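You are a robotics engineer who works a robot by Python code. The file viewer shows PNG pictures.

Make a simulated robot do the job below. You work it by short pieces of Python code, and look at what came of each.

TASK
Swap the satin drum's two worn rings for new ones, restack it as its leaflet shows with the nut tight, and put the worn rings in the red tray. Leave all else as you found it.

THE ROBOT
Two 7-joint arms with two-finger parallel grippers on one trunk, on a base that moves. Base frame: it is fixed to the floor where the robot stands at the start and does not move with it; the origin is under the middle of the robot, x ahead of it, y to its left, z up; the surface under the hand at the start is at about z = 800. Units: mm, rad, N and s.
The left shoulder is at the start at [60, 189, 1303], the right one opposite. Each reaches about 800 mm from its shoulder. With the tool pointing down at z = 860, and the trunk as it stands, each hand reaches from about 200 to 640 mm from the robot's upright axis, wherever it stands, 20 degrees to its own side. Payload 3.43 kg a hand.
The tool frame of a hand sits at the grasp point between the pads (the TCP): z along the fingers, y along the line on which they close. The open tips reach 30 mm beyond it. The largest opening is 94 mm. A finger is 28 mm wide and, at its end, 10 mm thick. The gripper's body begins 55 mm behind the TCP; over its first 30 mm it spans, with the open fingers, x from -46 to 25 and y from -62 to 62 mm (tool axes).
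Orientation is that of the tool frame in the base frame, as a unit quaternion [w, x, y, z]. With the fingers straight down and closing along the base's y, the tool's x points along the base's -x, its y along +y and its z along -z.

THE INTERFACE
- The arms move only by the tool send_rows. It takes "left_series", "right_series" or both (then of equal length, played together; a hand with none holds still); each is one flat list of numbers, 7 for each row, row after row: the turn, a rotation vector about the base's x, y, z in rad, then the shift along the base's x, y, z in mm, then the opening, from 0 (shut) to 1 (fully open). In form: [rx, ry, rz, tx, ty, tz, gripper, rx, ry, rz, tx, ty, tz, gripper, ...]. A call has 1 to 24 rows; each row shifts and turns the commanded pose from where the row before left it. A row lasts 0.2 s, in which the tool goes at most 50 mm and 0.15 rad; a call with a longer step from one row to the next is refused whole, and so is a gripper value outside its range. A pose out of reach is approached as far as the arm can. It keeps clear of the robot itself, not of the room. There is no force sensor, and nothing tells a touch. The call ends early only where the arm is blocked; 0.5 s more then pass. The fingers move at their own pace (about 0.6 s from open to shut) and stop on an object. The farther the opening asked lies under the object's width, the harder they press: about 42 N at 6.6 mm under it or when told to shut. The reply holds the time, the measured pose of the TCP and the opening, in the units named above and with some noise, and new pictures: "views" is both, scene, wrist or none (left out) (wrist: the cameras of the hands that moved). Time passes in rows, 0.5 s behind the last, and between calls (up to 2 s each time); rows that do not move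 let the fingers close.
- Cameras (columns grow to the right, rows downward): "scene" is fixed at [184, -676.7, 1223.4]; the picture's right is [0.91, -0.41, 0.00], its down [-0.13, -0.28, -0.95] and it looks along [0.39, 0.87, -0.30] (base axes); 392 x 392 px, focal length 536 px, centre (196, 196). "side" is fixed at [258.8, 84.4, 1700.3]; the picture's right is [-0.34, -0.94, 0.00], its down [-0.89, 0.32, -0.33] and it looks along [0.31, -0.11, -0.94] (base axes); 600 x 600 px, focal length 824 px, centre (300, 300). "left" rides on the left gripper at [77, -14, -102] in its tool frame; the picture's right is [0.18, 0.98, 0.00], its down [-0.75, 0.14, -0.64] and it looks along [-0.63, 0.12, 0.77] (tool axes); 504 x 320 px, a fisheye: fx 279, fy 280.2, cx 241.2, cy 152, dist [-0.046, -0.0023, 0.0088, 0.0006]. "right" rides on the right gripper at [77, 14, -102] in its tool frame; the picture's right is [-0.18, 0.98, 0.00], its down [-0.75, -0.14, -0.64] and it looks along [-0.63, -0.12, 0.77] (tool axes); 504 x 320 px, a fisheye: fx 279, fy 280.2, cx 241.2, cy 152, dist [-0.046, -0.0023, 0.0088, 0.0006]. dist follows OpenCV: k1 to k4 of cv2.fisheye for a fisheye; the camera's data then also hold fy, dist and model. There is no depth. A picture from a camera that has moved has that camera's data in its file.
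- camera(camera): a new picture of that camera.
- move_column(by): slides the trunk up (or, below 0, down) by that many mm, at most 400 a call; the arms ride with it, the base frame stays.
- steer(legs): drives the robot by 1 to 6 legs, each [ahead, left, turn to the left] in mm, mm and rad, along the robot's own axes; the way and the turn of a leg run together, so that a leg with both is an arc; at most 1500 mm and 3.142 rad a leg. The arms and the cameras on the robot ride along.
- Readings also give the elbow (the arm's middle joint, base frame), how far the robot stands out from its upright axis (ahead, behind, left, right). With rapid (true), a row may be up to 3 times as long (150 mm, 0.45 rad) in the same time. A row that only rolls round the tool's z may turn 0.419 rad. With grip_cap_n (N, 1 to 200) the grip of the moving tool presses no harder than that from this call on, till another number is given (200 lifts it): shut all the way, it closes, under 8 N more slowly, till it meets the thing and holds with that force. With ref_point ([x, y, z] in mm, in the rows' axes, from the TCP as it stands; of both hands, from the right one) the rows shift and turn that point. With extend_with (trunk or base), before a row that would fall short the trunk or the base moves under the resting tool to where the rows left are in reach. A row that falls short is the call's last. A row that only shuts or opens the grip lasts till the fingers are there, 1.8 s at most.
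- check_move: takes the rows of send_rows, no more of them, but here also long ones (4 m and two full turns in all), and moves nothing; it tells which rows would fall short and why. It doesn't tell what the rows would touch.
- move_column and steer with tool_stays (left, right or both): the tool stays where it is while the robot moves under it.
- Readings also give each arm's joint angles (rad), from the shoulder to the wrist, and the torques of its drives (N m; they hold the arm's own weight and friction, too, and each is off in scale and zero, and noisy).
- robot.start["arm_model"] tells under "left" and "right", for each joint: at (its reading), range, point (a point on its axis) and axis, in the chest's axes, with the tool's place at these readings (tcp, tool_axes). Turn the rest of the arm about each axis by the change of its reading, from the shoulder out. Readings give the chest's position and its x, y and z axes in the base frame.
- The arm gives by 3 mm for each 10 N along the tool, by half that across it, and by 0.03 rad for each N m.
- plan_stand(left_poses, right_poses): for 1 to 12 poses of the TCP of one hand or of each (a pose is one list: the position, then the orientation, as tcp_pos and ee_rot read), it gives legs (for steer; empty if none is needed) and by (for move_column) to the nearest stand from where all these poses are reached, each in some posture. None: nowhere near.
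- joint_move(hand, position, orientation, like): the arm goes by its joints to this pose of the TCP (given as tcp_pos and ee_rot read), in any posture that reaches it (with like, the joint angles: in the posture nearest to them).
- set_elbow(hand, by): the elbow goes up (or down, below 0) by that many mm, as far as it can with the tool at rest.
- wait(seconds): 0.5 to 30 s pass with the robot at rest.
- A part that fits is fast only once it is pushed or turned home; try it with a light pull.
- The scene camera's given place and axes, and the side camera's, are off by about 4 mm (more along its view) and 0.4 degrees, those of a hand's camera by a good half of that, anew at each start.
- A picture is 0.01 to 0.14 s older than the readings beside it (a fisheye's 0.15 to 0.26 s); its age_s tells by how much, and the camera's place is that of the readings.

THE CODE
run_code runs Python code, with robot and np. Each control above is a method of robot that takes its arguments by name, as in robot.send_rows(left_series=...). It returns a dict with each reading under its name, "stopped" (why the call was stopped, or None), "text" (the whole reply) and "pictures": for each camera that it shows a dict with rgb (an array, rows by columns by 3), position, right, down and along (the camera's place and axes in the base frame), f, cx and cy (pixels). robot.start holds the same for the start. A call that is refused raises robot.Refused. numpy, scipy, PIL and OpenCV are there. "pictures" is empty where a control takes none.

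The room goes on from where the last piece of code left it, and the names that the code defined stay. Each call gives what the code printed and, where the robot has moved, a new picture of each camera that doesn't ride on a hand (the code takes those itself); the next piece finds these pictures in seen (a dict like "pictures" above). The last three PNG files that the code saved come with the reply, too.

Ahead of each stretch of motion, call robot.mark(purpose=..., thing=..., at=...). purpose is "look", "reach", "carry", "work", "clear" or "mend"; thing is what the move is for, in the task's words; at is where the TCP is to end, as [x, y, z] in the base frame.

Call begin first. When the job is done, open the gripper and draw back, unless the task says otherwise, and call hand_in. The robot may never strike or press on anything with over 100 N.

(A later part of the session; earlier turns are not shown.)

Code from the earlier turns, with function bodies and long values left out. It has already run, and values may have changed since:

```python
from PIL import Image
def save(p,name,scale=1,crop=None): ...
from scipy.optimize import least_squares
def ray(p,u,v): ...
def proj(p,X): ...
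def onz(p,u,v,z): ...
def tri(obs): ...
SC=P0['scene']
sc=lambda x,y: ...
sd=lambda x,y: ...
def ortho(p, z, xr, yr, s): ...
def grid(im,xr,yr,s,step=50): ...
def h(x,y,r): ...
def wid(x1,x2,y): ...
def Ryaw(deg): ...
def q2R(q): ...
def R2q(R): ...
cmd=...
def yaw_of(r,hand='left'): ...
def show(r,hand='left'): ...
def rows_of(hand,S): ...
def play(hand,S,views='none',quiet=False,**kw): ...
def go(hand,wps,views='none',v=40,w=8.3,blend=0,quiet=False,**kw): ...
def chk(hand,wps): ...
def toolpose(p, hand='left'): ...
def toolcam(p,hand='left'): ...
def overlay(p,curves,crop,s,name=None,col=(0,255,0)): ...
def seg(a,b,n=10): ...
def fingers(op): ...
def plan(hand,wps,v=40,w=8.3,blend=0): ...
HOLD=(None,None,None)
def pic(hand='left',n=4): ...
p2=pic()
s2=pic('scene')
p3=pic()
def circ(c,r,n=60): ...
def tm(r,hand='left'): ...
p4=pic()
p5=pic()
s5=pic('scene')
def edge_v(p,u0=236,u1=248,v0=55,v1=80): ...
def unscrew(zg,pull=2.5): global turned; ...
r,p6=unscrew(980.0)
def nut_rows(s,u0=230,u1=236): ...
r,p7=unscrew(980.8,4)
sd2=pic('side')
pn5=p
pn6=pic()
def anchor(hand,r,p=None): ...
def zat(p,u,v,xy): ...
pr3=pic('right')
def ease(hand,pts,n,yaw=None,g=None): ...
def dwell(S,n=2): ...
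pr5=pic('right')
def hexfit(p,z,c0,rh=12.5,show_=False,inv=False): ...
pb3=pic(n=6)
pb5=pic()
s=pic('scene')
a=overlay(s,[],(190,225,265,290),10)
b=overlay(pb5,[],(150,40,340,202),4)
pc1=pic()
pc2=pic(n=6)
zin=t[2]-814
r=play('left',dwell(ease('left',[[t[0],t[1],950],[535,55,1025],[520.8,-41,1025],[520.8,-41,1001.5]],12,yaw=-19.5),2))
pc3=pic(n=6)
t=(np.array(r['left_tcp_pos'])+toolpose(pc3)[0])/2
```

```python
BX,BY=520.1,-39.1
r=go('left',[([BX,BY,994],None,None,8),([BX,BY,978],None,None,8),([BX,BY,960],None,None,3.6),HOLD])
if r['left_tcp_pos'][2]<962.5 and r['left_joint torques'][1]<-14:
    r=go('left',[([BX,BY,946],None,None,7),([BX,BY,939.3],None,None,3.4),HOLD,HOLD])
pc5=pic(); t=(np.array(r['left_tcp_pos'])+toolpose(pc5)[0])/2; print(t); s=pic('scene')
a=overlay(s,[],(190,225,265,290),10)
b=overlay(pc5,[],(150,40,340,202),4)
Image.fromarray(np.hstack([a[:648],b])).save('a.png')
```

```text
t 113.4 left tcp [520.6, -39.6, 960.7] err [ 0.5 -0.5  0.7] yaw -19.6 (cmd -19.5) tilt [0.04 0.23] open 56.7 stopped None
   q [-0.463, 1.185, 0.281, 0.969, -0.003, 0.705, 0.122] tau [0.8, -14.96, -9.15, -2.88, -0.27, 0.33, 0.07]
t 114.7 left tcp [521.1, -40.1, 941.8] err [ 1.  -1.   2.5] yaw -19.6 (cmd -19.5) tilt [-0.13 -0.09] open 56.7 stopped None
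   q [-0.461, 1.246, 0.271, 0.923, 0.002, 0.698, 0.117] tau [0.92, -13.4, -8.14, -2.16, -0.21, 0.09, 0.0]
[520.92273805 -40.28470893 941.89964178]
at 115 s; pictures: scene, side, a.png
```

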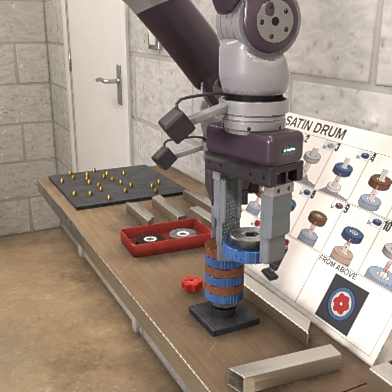

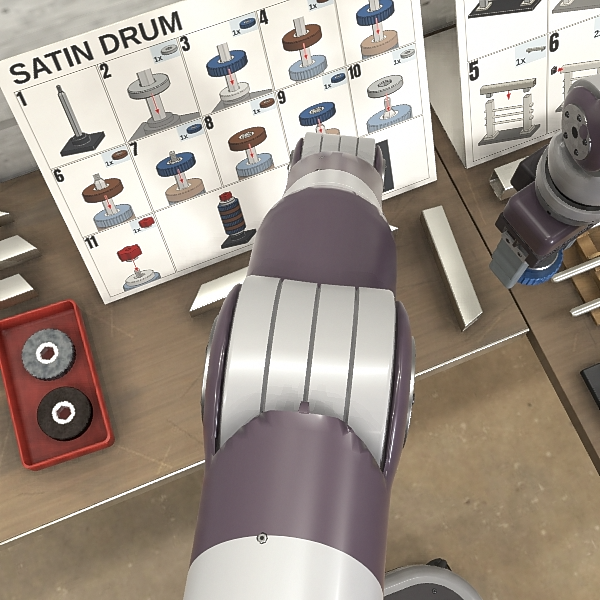

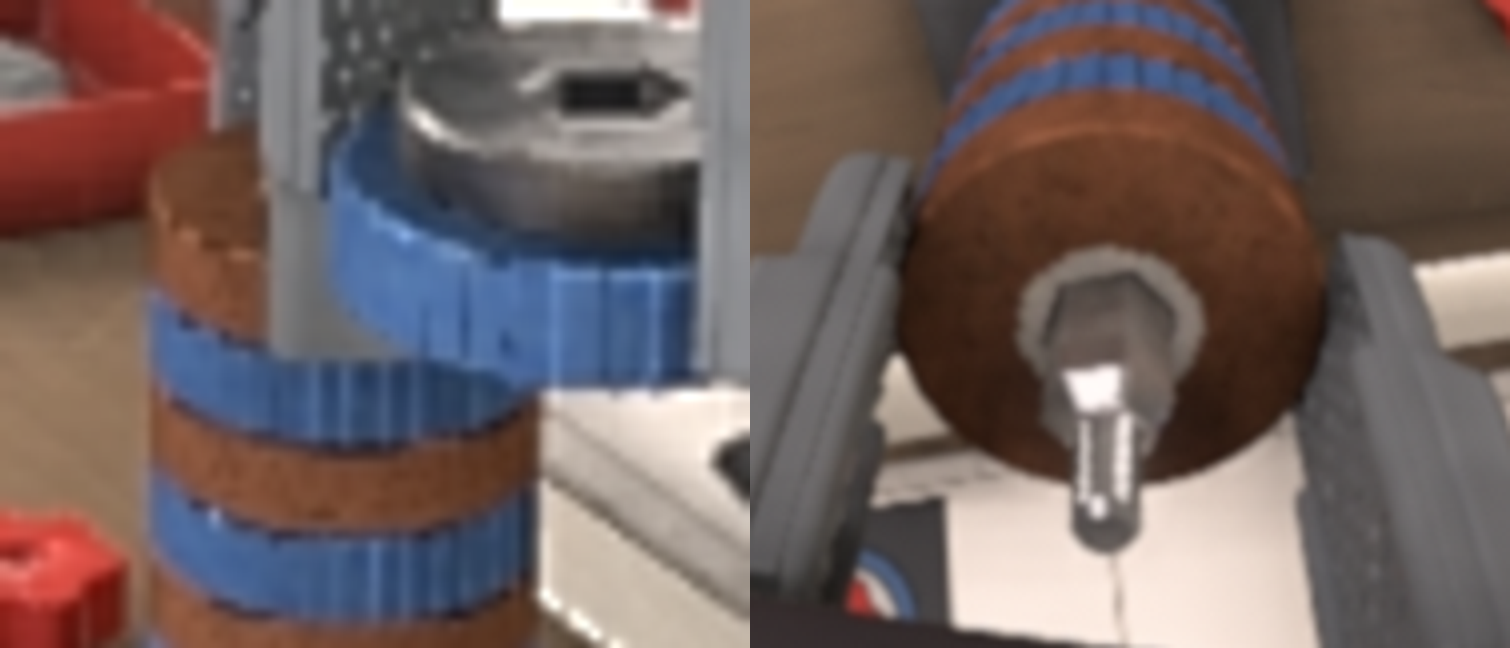

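```python
robot.mark(purpose='clear',thing='new brown ring',at=[510,135,975])
r=go('left',[([BX,BY,941.5],None,None),(None,None,0.8)],quiet=True)
S=ease('left',[[BX,BY,1025],[515,60,1015],[510,135,975]],11,yaw=-90); S[7:,4]=0.58
r=play('left',S)
robot.mark(purpose='carry',thing='top blue ring with the flange',at=[521,-41,955])
rr=play('right',dwell(ease('right',[[521.4,-41.2,1022],[521.4,-41.2,1002]],10),2))
pr7=pic('right'); print(toolpose(pr7,'right')[0].round(1))
Image.fromarray(np.hstack([overlay(q,[],(165,0,325,185),5) for q in(pr7,pr5)])).save('a.png')
```

```text
t 118.1 left tcp [511.4, 135.1, 973.7] err [ 1.4  0.1 -1.3] yaw -90.2 (cmd -90.0) tilt [-0.41 -0.08] open 54.8 stopped None
   q [-0.115, 0.93, 0.443, 1.257, 0.005, 0.515, -1.463] tau [-0.3, -14.15, -9.87, -3.09, 0.05, 0.1, 0.04]
t 121.1 right tcp [517.8, -40.4, 1002.6] err [-3.6  0.8  0.6] yaw 14.8 (cmd 15.0) tilt [-0.1  -0.13] open 56.3 stopped None
   q [-0.314, 0.977, 0.302, 1.239, -0.003, 0.623, 0.056] tau [-0.08, -15.88, -7.19, -2.78, -0.07, -0.02, -0.08]
[ 519.5  -40.8 1002.8]
at 121 s; pictures: scene, side, a.png
```

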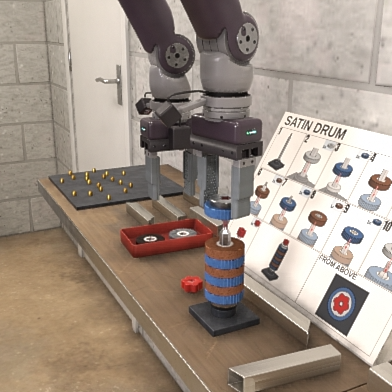

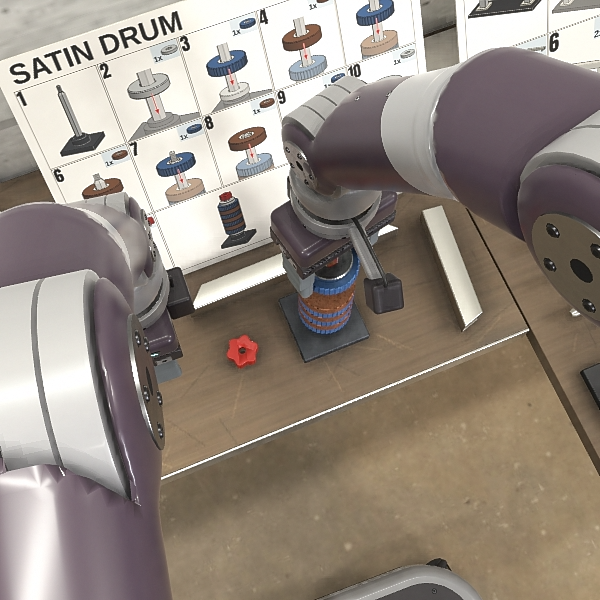

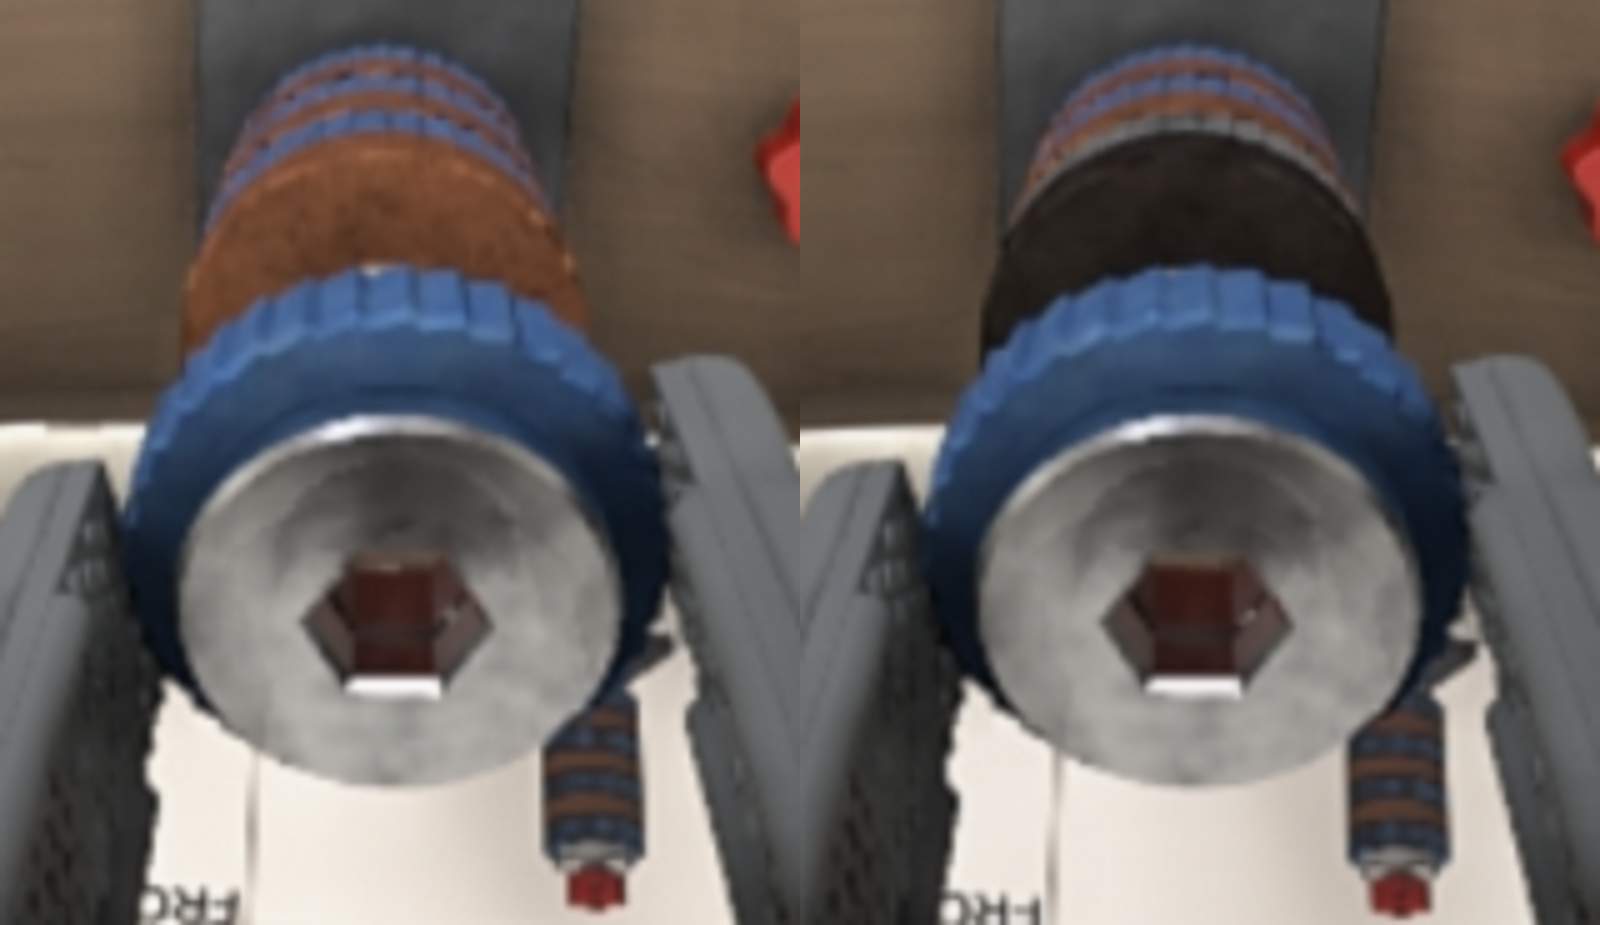

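```python
RX,RY=521.5,-41.5
rr=go('right',[([RX,RY,980],None,None,8),([RX,RY,965],None,None,3),HOLD])
if rr['right_tcp_pos'][2]<968.5 and rr['right_joint torques'][1]<-13:
    rr=go('right',[([RX,RY,952.3],None,None,3.2),HOLD,HOLD])
pr8=pic('right'); print(toolpose(pr8,'right')[0].round(1)); s=pic('scene')
a=overlay(s,[],(190,205,265,270),7)
Image.fromarray(np.hstack([a[:450]]+[overlay(p,[],(170,30,320,180),3) for p in(pr8,pr3)])).save('a.png')
```

```text
t 123.0 right tcp [521.2, -41.4, 965.8] err [-0.3  0.1  0.8] yaw 14.8 (cmd 15.0) tilt [-0.1  -0.13] open 56.3 stopped None
   q [-0.312, 1.079, 0.307, 1.169, -0.003, 0.586, 0.056] tau [-0.2, -16.51, -7.28, -2.78, -0.08, -0.09, -0.05]
t 124.3 right tcp [521.0, -40.7, 956.8] err [-0.5  0.8  4.5] yaw 14.8 (cmd 15.0) tilt [-0.1  -0.13] open 56.3 stopped None
   q [-0.311, 1.107, 0.305, 1.148, -0.003, 0.579, 0.054] tau [-0.01, -12.02, -5.06, -1.8, -0.06, -0.26, -0.09]
[520.9 -43.1 957.8]
at 124 s; pictures: scene, side, a.png
```

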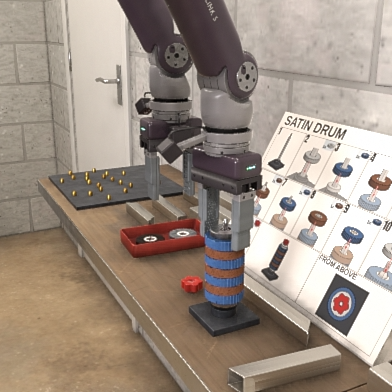

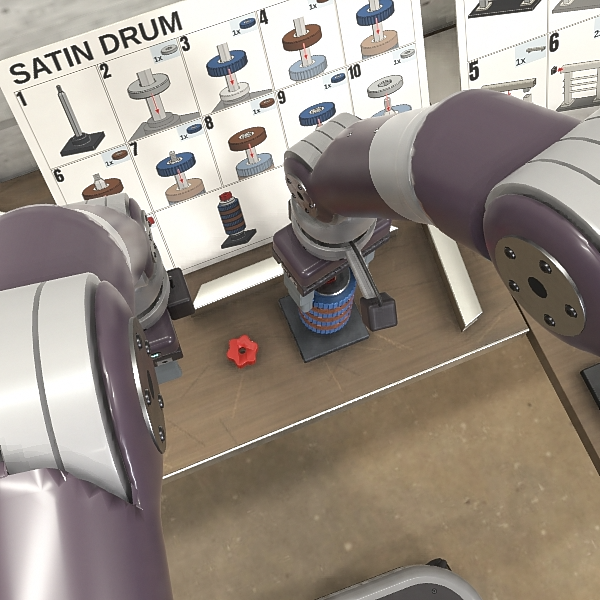

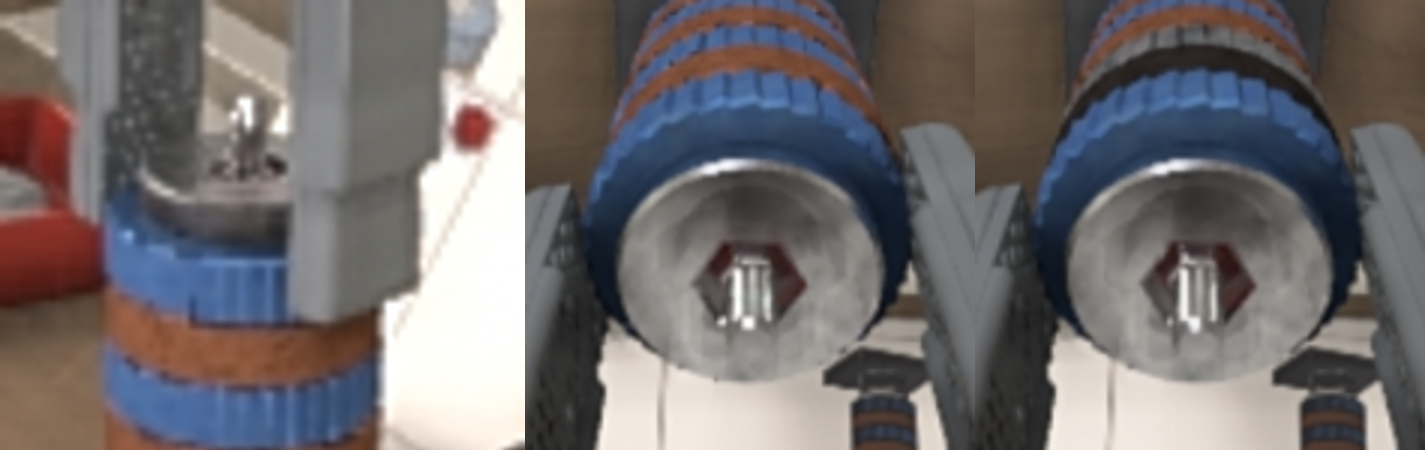

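```python
robot.mark(purpose='clear',thing='top blue ring with the flange',at=[370,-200,1095])
rr=go('right',[([RX,RY,955.5],None,None),(None,None,0.85)],quiet=True)
S=ease('right',[[RX,RY,1050],[370,-200,1095]],10,yaw=0); S[5:,4]=1
rr=play('right',S)
s9=pic('scene',8); sd9=pic('side',8)
Image.fromarray(np.hstack([overlay(p,[],(195,205,255,315),8) for p in(SC,s9)])).save('a.png')
xr=(490,556);yr=(-72,-6)
Image.fromarray(np.hstack([grid(ortho(p,944,xr,yr,10),xr,yr,10,10) for p in(sd2,sd9)])).save('b.png')
```

```text
t 128.0 right tcp [369.1, -199.4, 1095.9] err [-0.9  0.6  0.9] yaw -0.1 (cmd 0.0) tilt [-0.34  0.11] open 93.9 stopped None
   q [0.035, 0.279, 0.532, 1.984, 0.002, 0.346, -0.035] tau [-0.1, -8.95, -5.56, -1.79, -0.14, 0.05, -0.05]
at 128 s; pictures: scene, side, a.png, b.png
```

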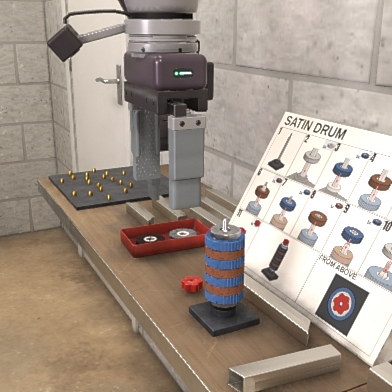

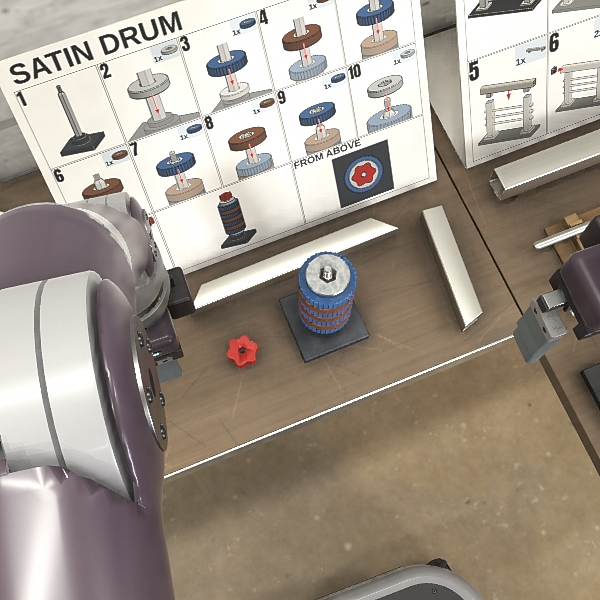

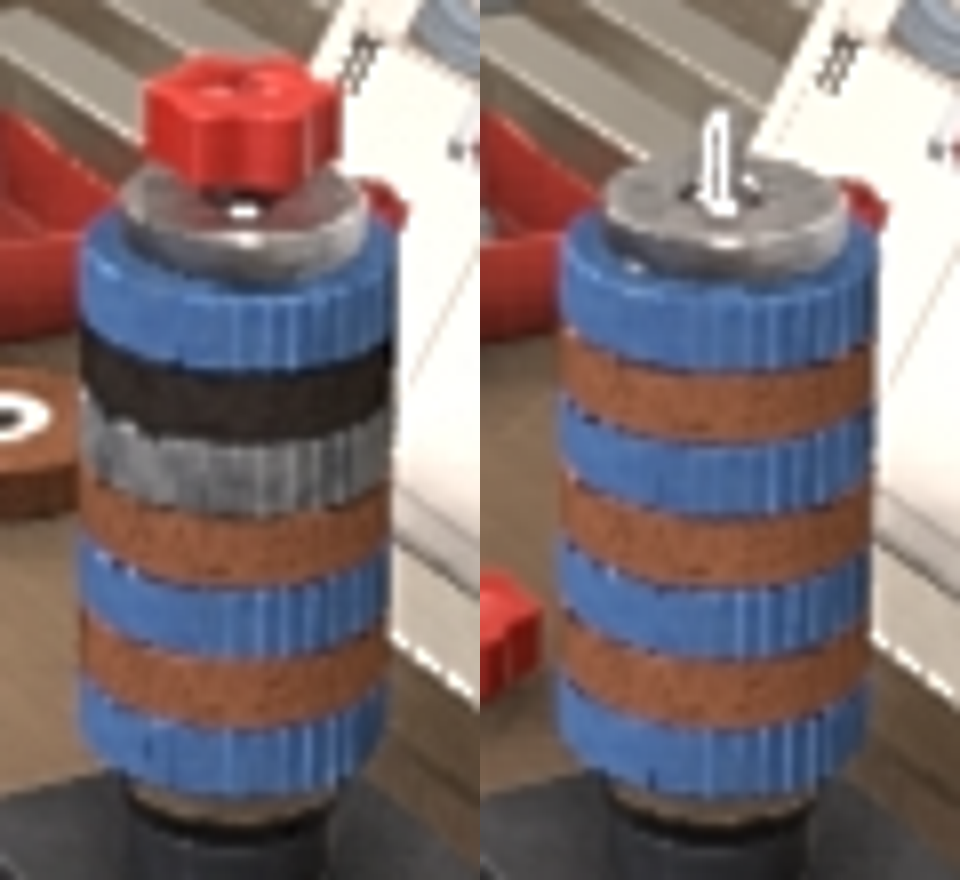

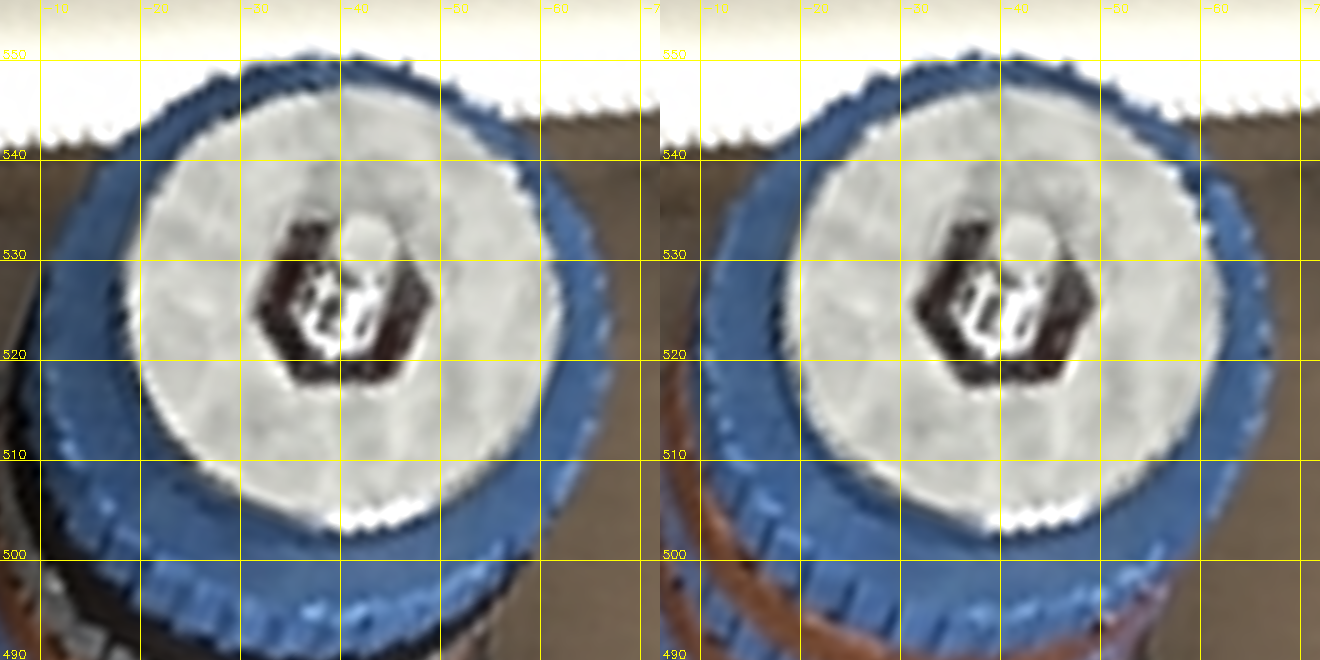

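```python
pq=pic(); print(cmd['left'],toolpose(pq)[0])
cmd['left']['p']=(np.array(r['left_tcp_pos'])+np.array(rr['left_tcp_pos'])+toolpose(pq)[0])/3; print(cmd['left']['p'])
robot.mark(purpose='reach',thing='nut of the satin drum',at=[514,57,834.5])
r=play('left',dwell(ease('left',[[514,57,930],[514,57,834.5]],9),2))
pq1=pic(); print(toolpose(pq1)[0].round(1))
Image.fromarray(np.hstack([overlay(p,[],(170,40,320,190),3) for p in(pq1,pn6,pn5)])).save('a.png')
```

```text
{'p': array([510., 135., 975.]), 'yaw': -90.0, 'g': 0.58} [510.20879972 134.90604603 974.58039541]
[510.73626657 135.13534868 974.69346514]
t 130.4 left tcp [514.1, 57.7, 836.0] err [0.1 0.7 1.5] yaw -90.0 (cmd -90.0) tilt [-0.16 -0.16] open 54.8 stopped None
   q [-0.281, 1.454, 0.33, 0.84, 0.005, 0.518, -1.293] tau [-0.09, -15.51, -8.55, -2.53, 0.04, -0.06, 0.09]
[512.4  56.9 833.7]
at 130 s; pictures: scene, side, a.png
```

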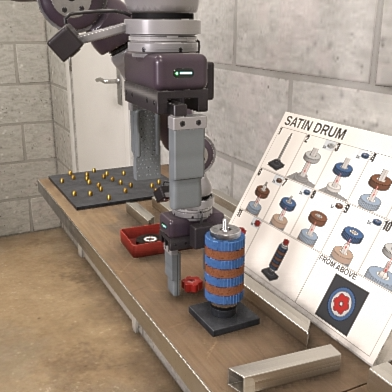

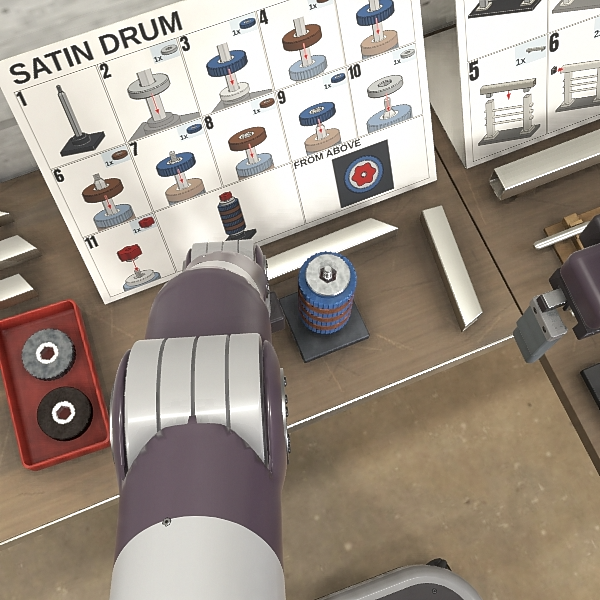

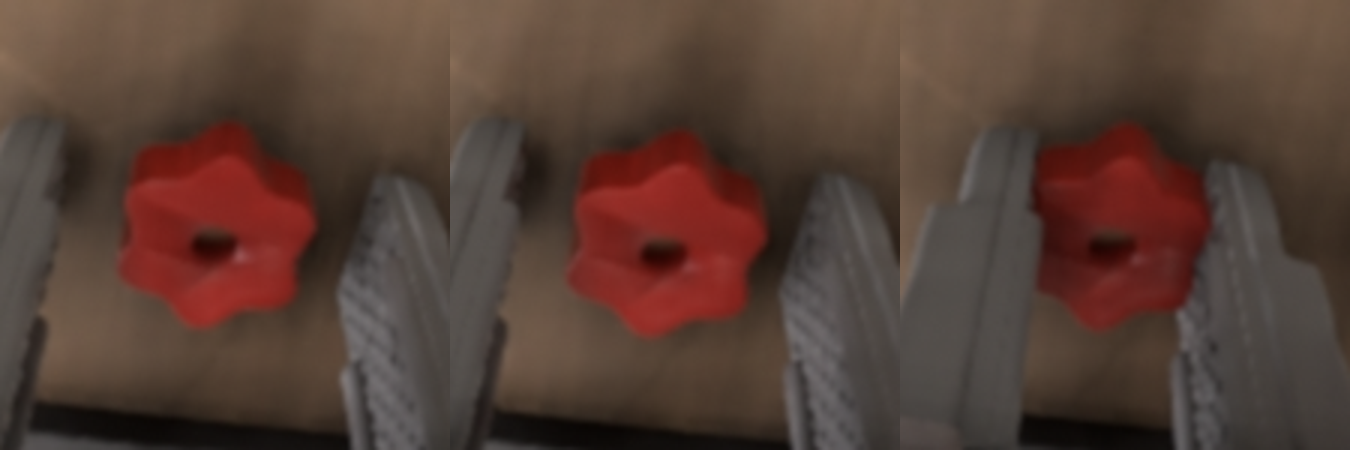

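```python
r=go('left',[(None,None,0),HOLD],grip_cap_n=200)
pq2=pic(); t=anchor('left',r,pq2).copy(); print(t)
robot.mark(purpose='carry',thing='nut of the satin drum',at=[520.8,-41.3,986])
A=plan('left',[([t[0],t[1],t[2]+12],None,None),([t[0],t[1],925],None,None,30)])
keep=dict(cmd['left']); cmd['left']=dict(p=A[-1,:3],yaw=-90,g=0)
from scipy.interpolate import BSpline
P=np.array([A[-1,:3],[t[0],t[1],1025],[520.8,-41.3,1025],[520.8,-41.3,1002]])
u=np.arange(1,27)/26; C=BSpline([0,0,0,.5,1,1,1],P,2)(1-(1-u)**1.6)
B=np.c_[C,-90+212.5*u,np.zeros(26)]; cmd['left']=keep
print(B[:,:3].round(0)[::3])
r=play('left',dwell(np.vstack([A,B]),2))
pq3=pic(); print(toolpose(pq3)[0].round(1)); s10=pic('scene',6)
Image.fromarray(np.hstack([overlay(p,[],(170,20,320,190),4) for p in(pq3,p5)])).save('a.png')
overlay(s10,[],(195,180,255,255),10,'b.png');
```

```text
t 131.1 left tcp [514.4, 57.7, 836.0] err [0.4 0.7 1.5] yaw -90.0 (cmd -90.0) tilt [-0.32 -0.16] open 29.3 stopped None
   q [-0.281, 1.456, 0.326, 0.838, 0.005, 0.524, -1.293] tau [-0.35, -15.62, -8.92, -2.71, 0.02, -0.02, 0.04]
[513.54737517  57.28637814 834.87735516]
[[ 514.   57.  948.]
 [ 514.   46.  997.]
 [ 516.   27. 1021.]
 [ 518.    0. 1025.]
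 [ 519.  -20. 1022.]
 [ 520.  -32. 1018.]
 [ 521.  -38. 1012.]
 [ 521.  -41. 1006.]
 [ 521.  -41. 1002.]]
t 138.2 left tcp [520.6, -42.7, 1000.8] err [-0.2 -1.4 -1.2] yaw 122.5 (cmd 122.5) tilt [-0.2   0.11] open 29.3 stopped None
   q [-0.464, 1.044, 0.354, 0.962, 0.0, 0.784, 2.602] tau [-0.47, -16.01, -10.48, -3.3, -0.02, -0.05, 0.03]
[ 522.1  -42.3 1002.3]
at 138 s; pictures: scene, side, a.png, b.png
```

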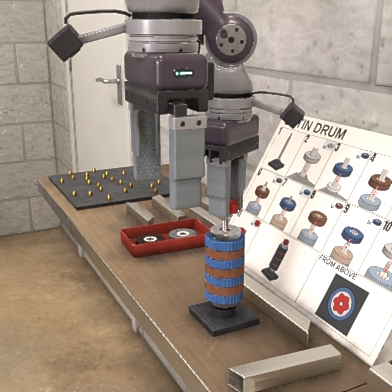

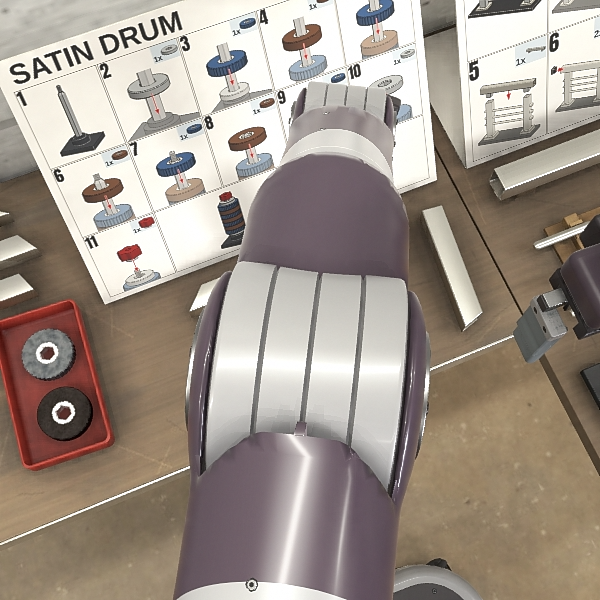

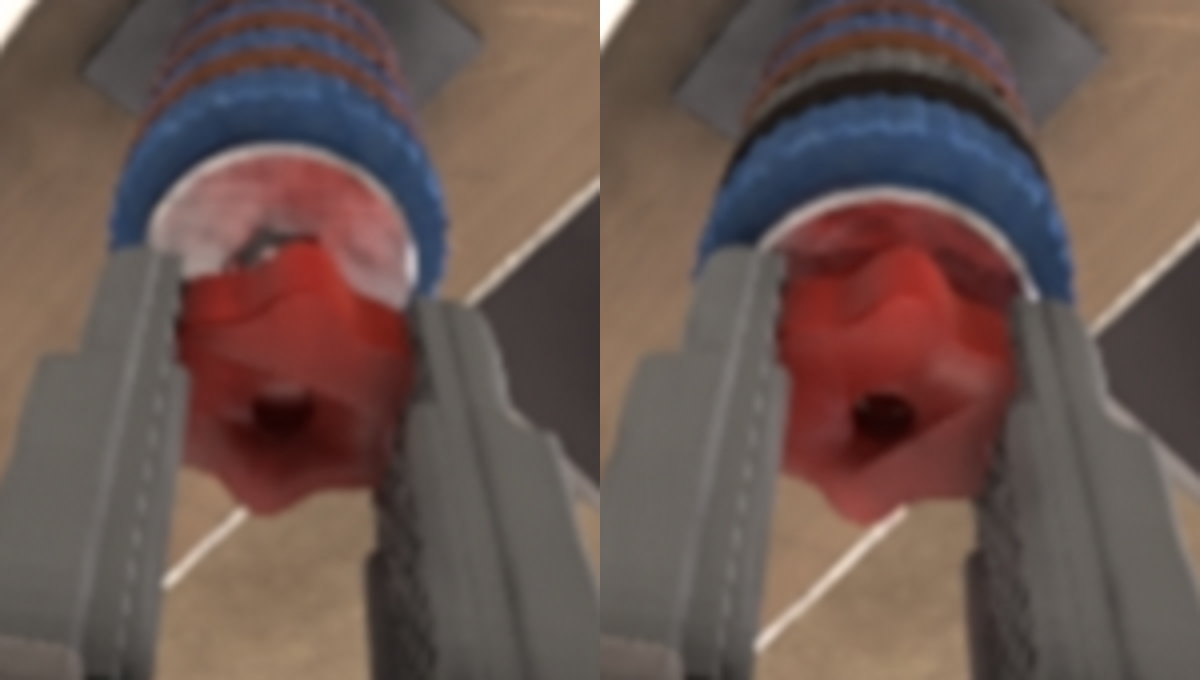

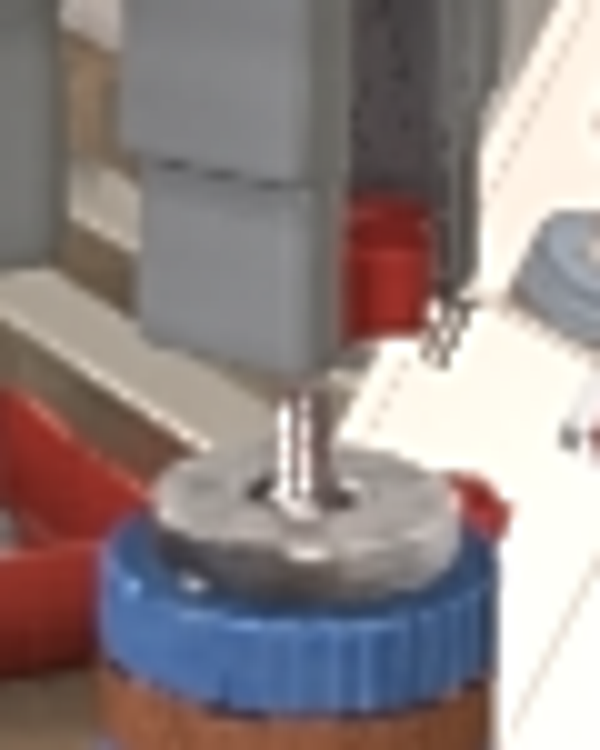

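```python
from scipy.ndimage import map_coordinates
def flangefit(p,z,c0=(-2.5,0.3),R0=22.,amax=65):
    tc=toolcam(p); img=p['rgb'].astype(float); g=img[...,0]-img[...,2]  # blue outside
    A=np.radians(np.arange(-amax,amax+1,4.)); Rr=np.arange(R0-5,R0+5,0.1); pts=[]
    for a in A:
        X=np.c_[c0[0]+Rr*np.cos(a),c0[1]+Rr*np.sin(a),np.full(len(Rr),z)]; uv=proj(tc,X)-0.5
        I=map_coordinates(img[...,0],[uv[:,1],uv[:,0]],order=3); k=np.argmin(np.gradient(I)); pts.append(X[k,:2])
    pts=np.array(pts)
    f=least_squares(lambda c:np.linalg.norm(pts-c,axis=1)-R0,c0,loss='soft_l1',f_scale=0.2)
    return f.x.round(2),np.abs(f.fun).mean().round(2)
for n,p,z in(('p3',p3,979.4),('p4',p4,979.8),('p5',p5,980.0),('p6',p6,982.3),('p7',p7,983.5),('pq3',pq3,1001.5)): print(n,flangefit(p,z-943.5))
print(nut_rows(s5))
a=s10['rgb'][195:220,230:236].astype(float).mean(1); print(np.clip((a[:,0]-np.maximum(a[:,1],a[:,2])-35)/60,0,1).round(2))
```

```text
p3 (array([-0.83,  0.44]), np.float64(0.46))
p4 (array([-0.94,  0.49]), np.float64(0.48))
p5 (array([-0.72,  0.41]), np.float64(0.22))
p6 (array([-1.68,  0.3 ]), np.float64(0.17))
p7 (array([-1.47,  0.39]), np.float64(0.11))
pq3 (array([-2.41, -0.31]), np.float64(0.06))
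(np.float64(213.74), np.float64(226.69))
[0.   0.   0.   0.   0.   0.39 0.6  0.66 0.71 0.82 0.95 0.98 0.96 0.95
 0.97 0.97 0.93 0.73 0.32 0.   0.   0.   0.   0.   0.  ]
at 138 s; pictures: none, as the robot has not moved
```

```python
NX,NY=520.5,-40.0
r=go('left',[([NX,NY,996],None,None,6),([NX,NY,985.5],None,None,2.7),HOLD,HOLD])
pq4=pic(); print(toolpose(pq4)[0].round(1)); s11=pic('scene',6); print(nut_rows(s11))
Image.fromarray(np.hstack([overlay(pq4,[],(170,20,320,190),4),overlay(s11,[],(195,187,255,255),10)])).save('a.png')
```

```text
t 139.9 left tcp [521.6, -40.7, 986.5] err [ 1.1 -0.7  1. ] yaw 122.4 (cmd 122.5) tilt [-0.15  0.21] open 29.3 stopped None
   q [-0.463, 1.073, 0.361, 0.949, -0.003, 0.759, 2.601] tau [-1.1, -15.82, -10.06, -3.42, 0.36, 0.17, 0.06]
[520.5 -39.8 987.3]
(np.float64(209.99), np.float64(222.71))
at 140 s; pictures: scene, side, a.png
```

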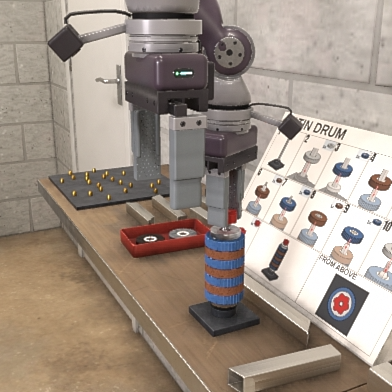

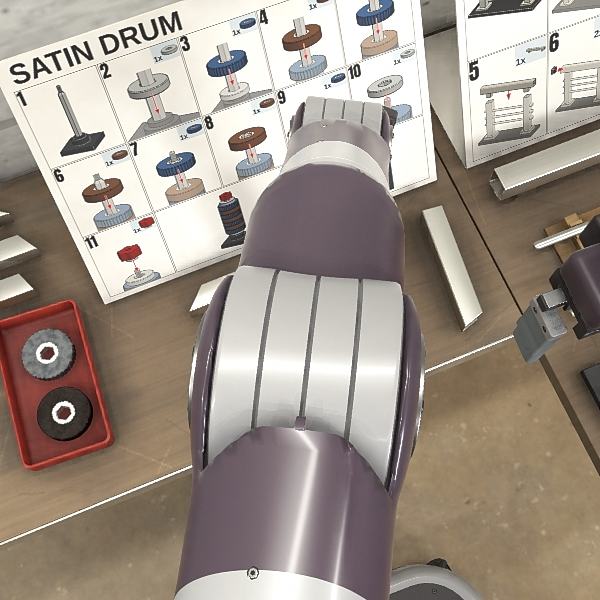

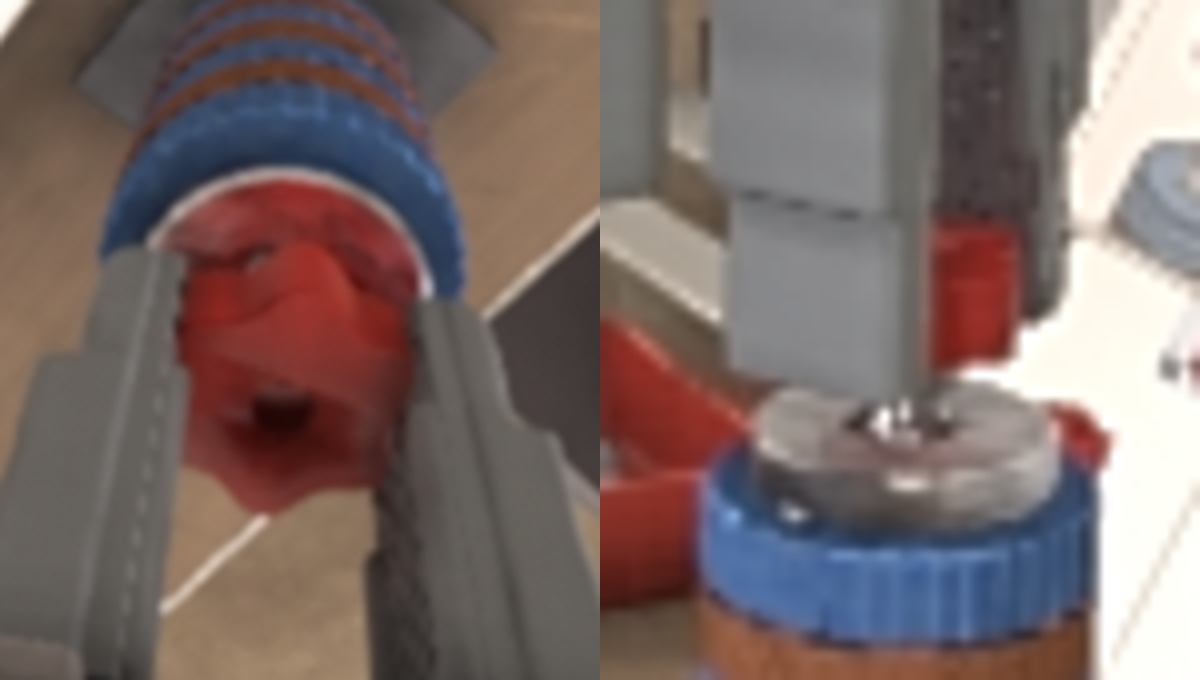

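```python
robot.mark(purpose='work',thing='nut of the satin drum',at=[521,-41,980])
NY=-40.4
r=go('left',[([NX,NY,982.5],None,None,3),(None,-177.5,None),HOLD],w=20)
pq5=pic(); print(toolpose(pq5)[0].round(1)); s12=pic('scene',6)
Image.fromarray(np.hstack([overlay(pq5,[],(170,20,320,190),4),overlay(s12,[],(195,187,255,255),10)])).save('a.png')
```

```text
t 143.7 left tcp [519.1, -41.2, 985.0] err [-1.4 -0.8  2.5] yaw -177.1 (cmd -177.5) tilt [-0.11 -0.  ] open 29.3 stopped None
   q [-0.463, 1.087, 0.356, 0.939, 0.002, 0.763, -2.63] tau [-0.74, -14.62, -9.16, -3.21, 0.31, -0.49, -0.03]
[519.7 -40.1 984.3]
at 144 s; pictures: scene, side, a.png
```

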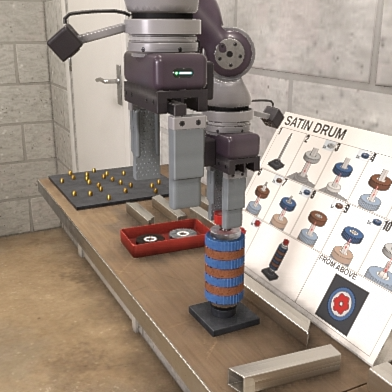

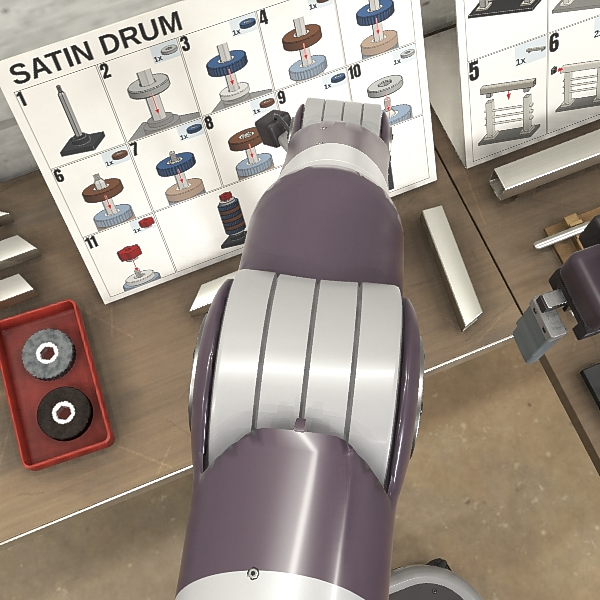

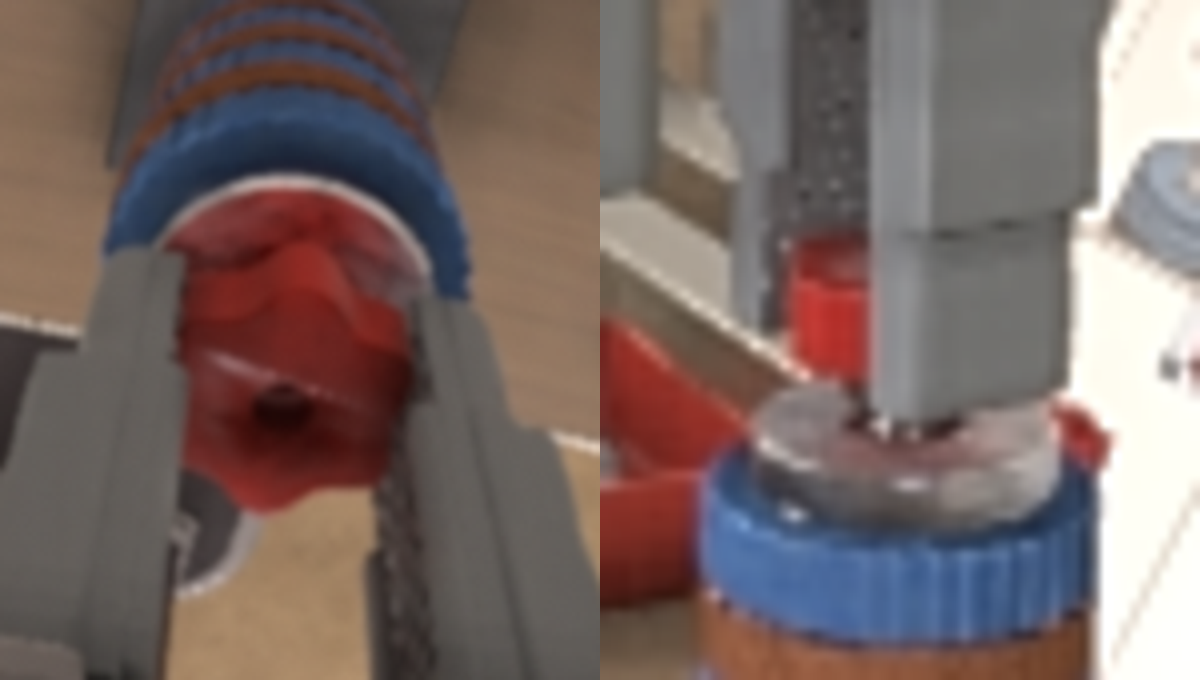

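```python
screwed=300
def regrip(zg):
    r=go('left',[([NX,NY,zg],None,0.5),(None,122.5,None),(None,None,0)],w=23.5,quiet=True)
    s=pic('scene',4); print('regrip at',r['left_tcp_pos'],'open',r['left_opening'],'nut rows',nut_rows(s),'screwed',screwed)
    return r,s
def screw(zg,to=-177.5,press=2.0,w=23.5):
    global screwed
    a=cmd['left']['yaw']-to
    r=go('left',[([NX,NY,zg-press],None,None),(None,to,None),HOLD],w=w); screwed+=a
    return r
r,sa=regrip(983.0); r=screw(983.0,press=2.2)
r,sb=regrip(981.7)
Image.fromarray(np.hstack([overlay(p,[],(200,190,250,260),6) for p in(s11,sa,sb,s5)])).save('b.png')
```

```text
regrip at [521.4, -40.4, 984.7] open 29.3 nut rows (np.float64(211.82), np.float64(224.05)) screwed 300
t 151.2 left tcp [521.9, -39.6, 982.2] err [1.4 0.8 1.4] yaw -177.5 (cmd -177.5) tilt [ 0.   -0.11] open 29.3 stopped None
   q [-0.461, 1.086, 0.358, 0.946, 0.002, 0.745, -2.637] tau [-1.06, -14.19, -8.73, -2.53, 0.16, 0.43, 0.01]
regrip at [521.8, -40.0, 982.2] open 29.3 nut rows (np.float64(212.97), np.float64(224.89)) screwed 600.0
at 155 s; pictures: scene, side, b.png
```

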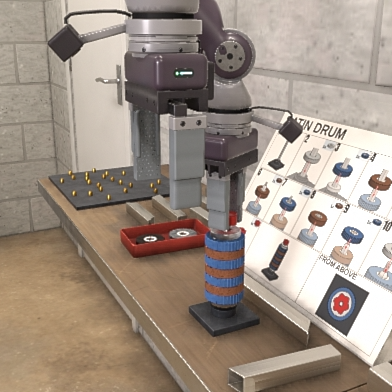

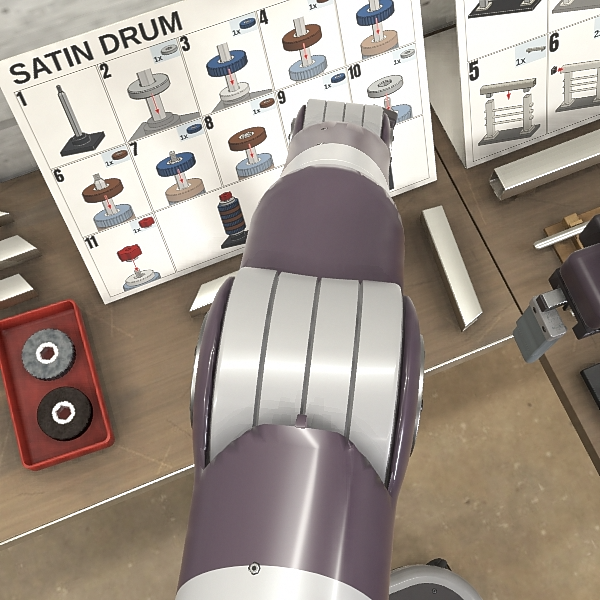

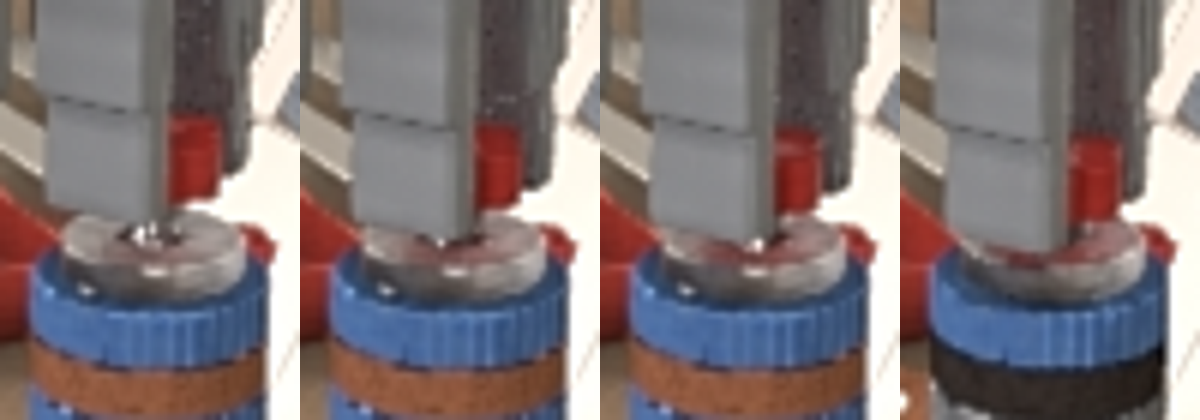

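```python
r=screw(981.7,press=2.2)
r,sc_=regrip(980.4); r=screw(980.4,press=2.2)
r,sd_=regrip(979.2)
r=screw(979.2,to=-105,press=1.8)
```

```text
t 158.4 left tcp [522.1, -41.0, 981.4] err [ 1.6 -0.6  1.9] yaw -177.3 (cmd -177.5) tilt [-0.23 -0.01] open 29.3 stopped None
   q [-0.463, 1.096, 0.353, 0.935, 0.0, 0.757, -2.634] tau [-0.43, -13.27, -7.99, -2.45, 0.15, 0.19, -0.01]
regrip at [522.0, -41.2, 981.0] open 29.3 nut rows (np.float64(213.07), np.float64(225.3)) screwed 900.0
t 165.6 left tcp [522.3, -40.2, 979.9] err [1.8 0.2 1.7] yaw -177.3 (cmd -177.5) tilt [ 0.   -0.11] open 29.3 stopped None
   q [-0.461, 1.098, 0.353, 0.939, 0.003, 0.749, -2.637] tau [-0.6, -13.55, -8.41, -2.51, 0.34, 0.23, 0.08]
regrip at [521.3, -39.9, 978.4] open 29.3 nut rows (np.float64(213.96), np.float64(226.24)) screwed 1200.0
t 171.8 left tcp [522.0, -40.6, 977.5] err [ 1.5 -0.2  0.1] yaw -105.0 (cmd -105.0) tilt [ 0.07 -0.09] open 29.3 stopped None
   q [-0.463, 1.1, 0.353, 0.942, 0.0, 0.742, -1.37] tau [-1.71, -15.28, -10.07, -3.33, 0.51, 0.27, -0.02]
at 172 s; pictures: scene, side
```

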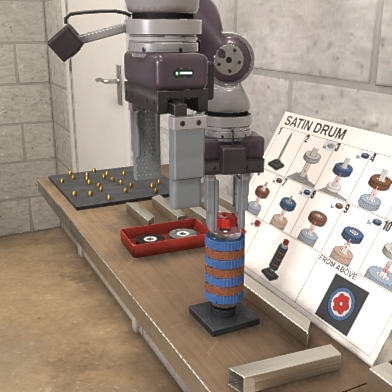

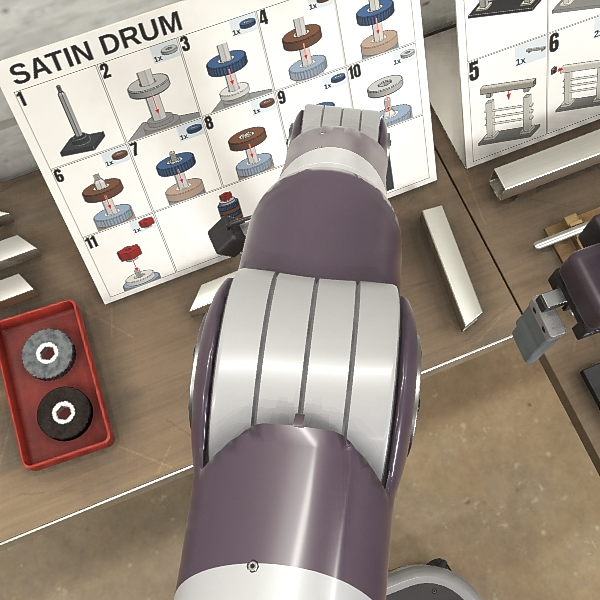

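```python
def tstep(y,w=8):
    r=go('left',[(None,y,None),HOLD],w=w,quiet=True)
    ym=yaw_of(r); ym=y+((ym-y+180)%360-180)
    print('cmd',y,'meas %.1f'%ym,'tau7',r['left_joint torques'][6],'open',r['left_opening'],'z',r['left_tcp_pos'][2],'tau2',r['left_joint torques'][1]); return r
for y in(-130,-141,-148,-153):
    r=tstep(y)
    if r['left_joint torques'][6]<-0.7: break
pt=pic(); st=pic('scene',4)
Image.fromarray(np.hstack([overlay(pt,[],(170,20,320,190),3),overlay(p2,[],(170,20,320,190),3),overlay(st,[],(195,190,255,275),6),overlay(s2,[],(195,190,255,275),6)])).save('a.png')
```

```text
cmd -130 meas -130.1 tau7 0.02 open 29.3 z 977.4 tau2 -14.59
cmd -141 meas -141.5 tau7 0.03 open 29.3 z 977.3 tau2 -14.53
cmd -148 meas -148.0 tau7 -0.03 open 29.3 z 977.3 tau2 -15.09
cmd -153 meas -152.9 tau7 -0.02 open 29.3 z 977.3 tau2 -15.3
at 175 s; pictures: scene, side, a.png
```

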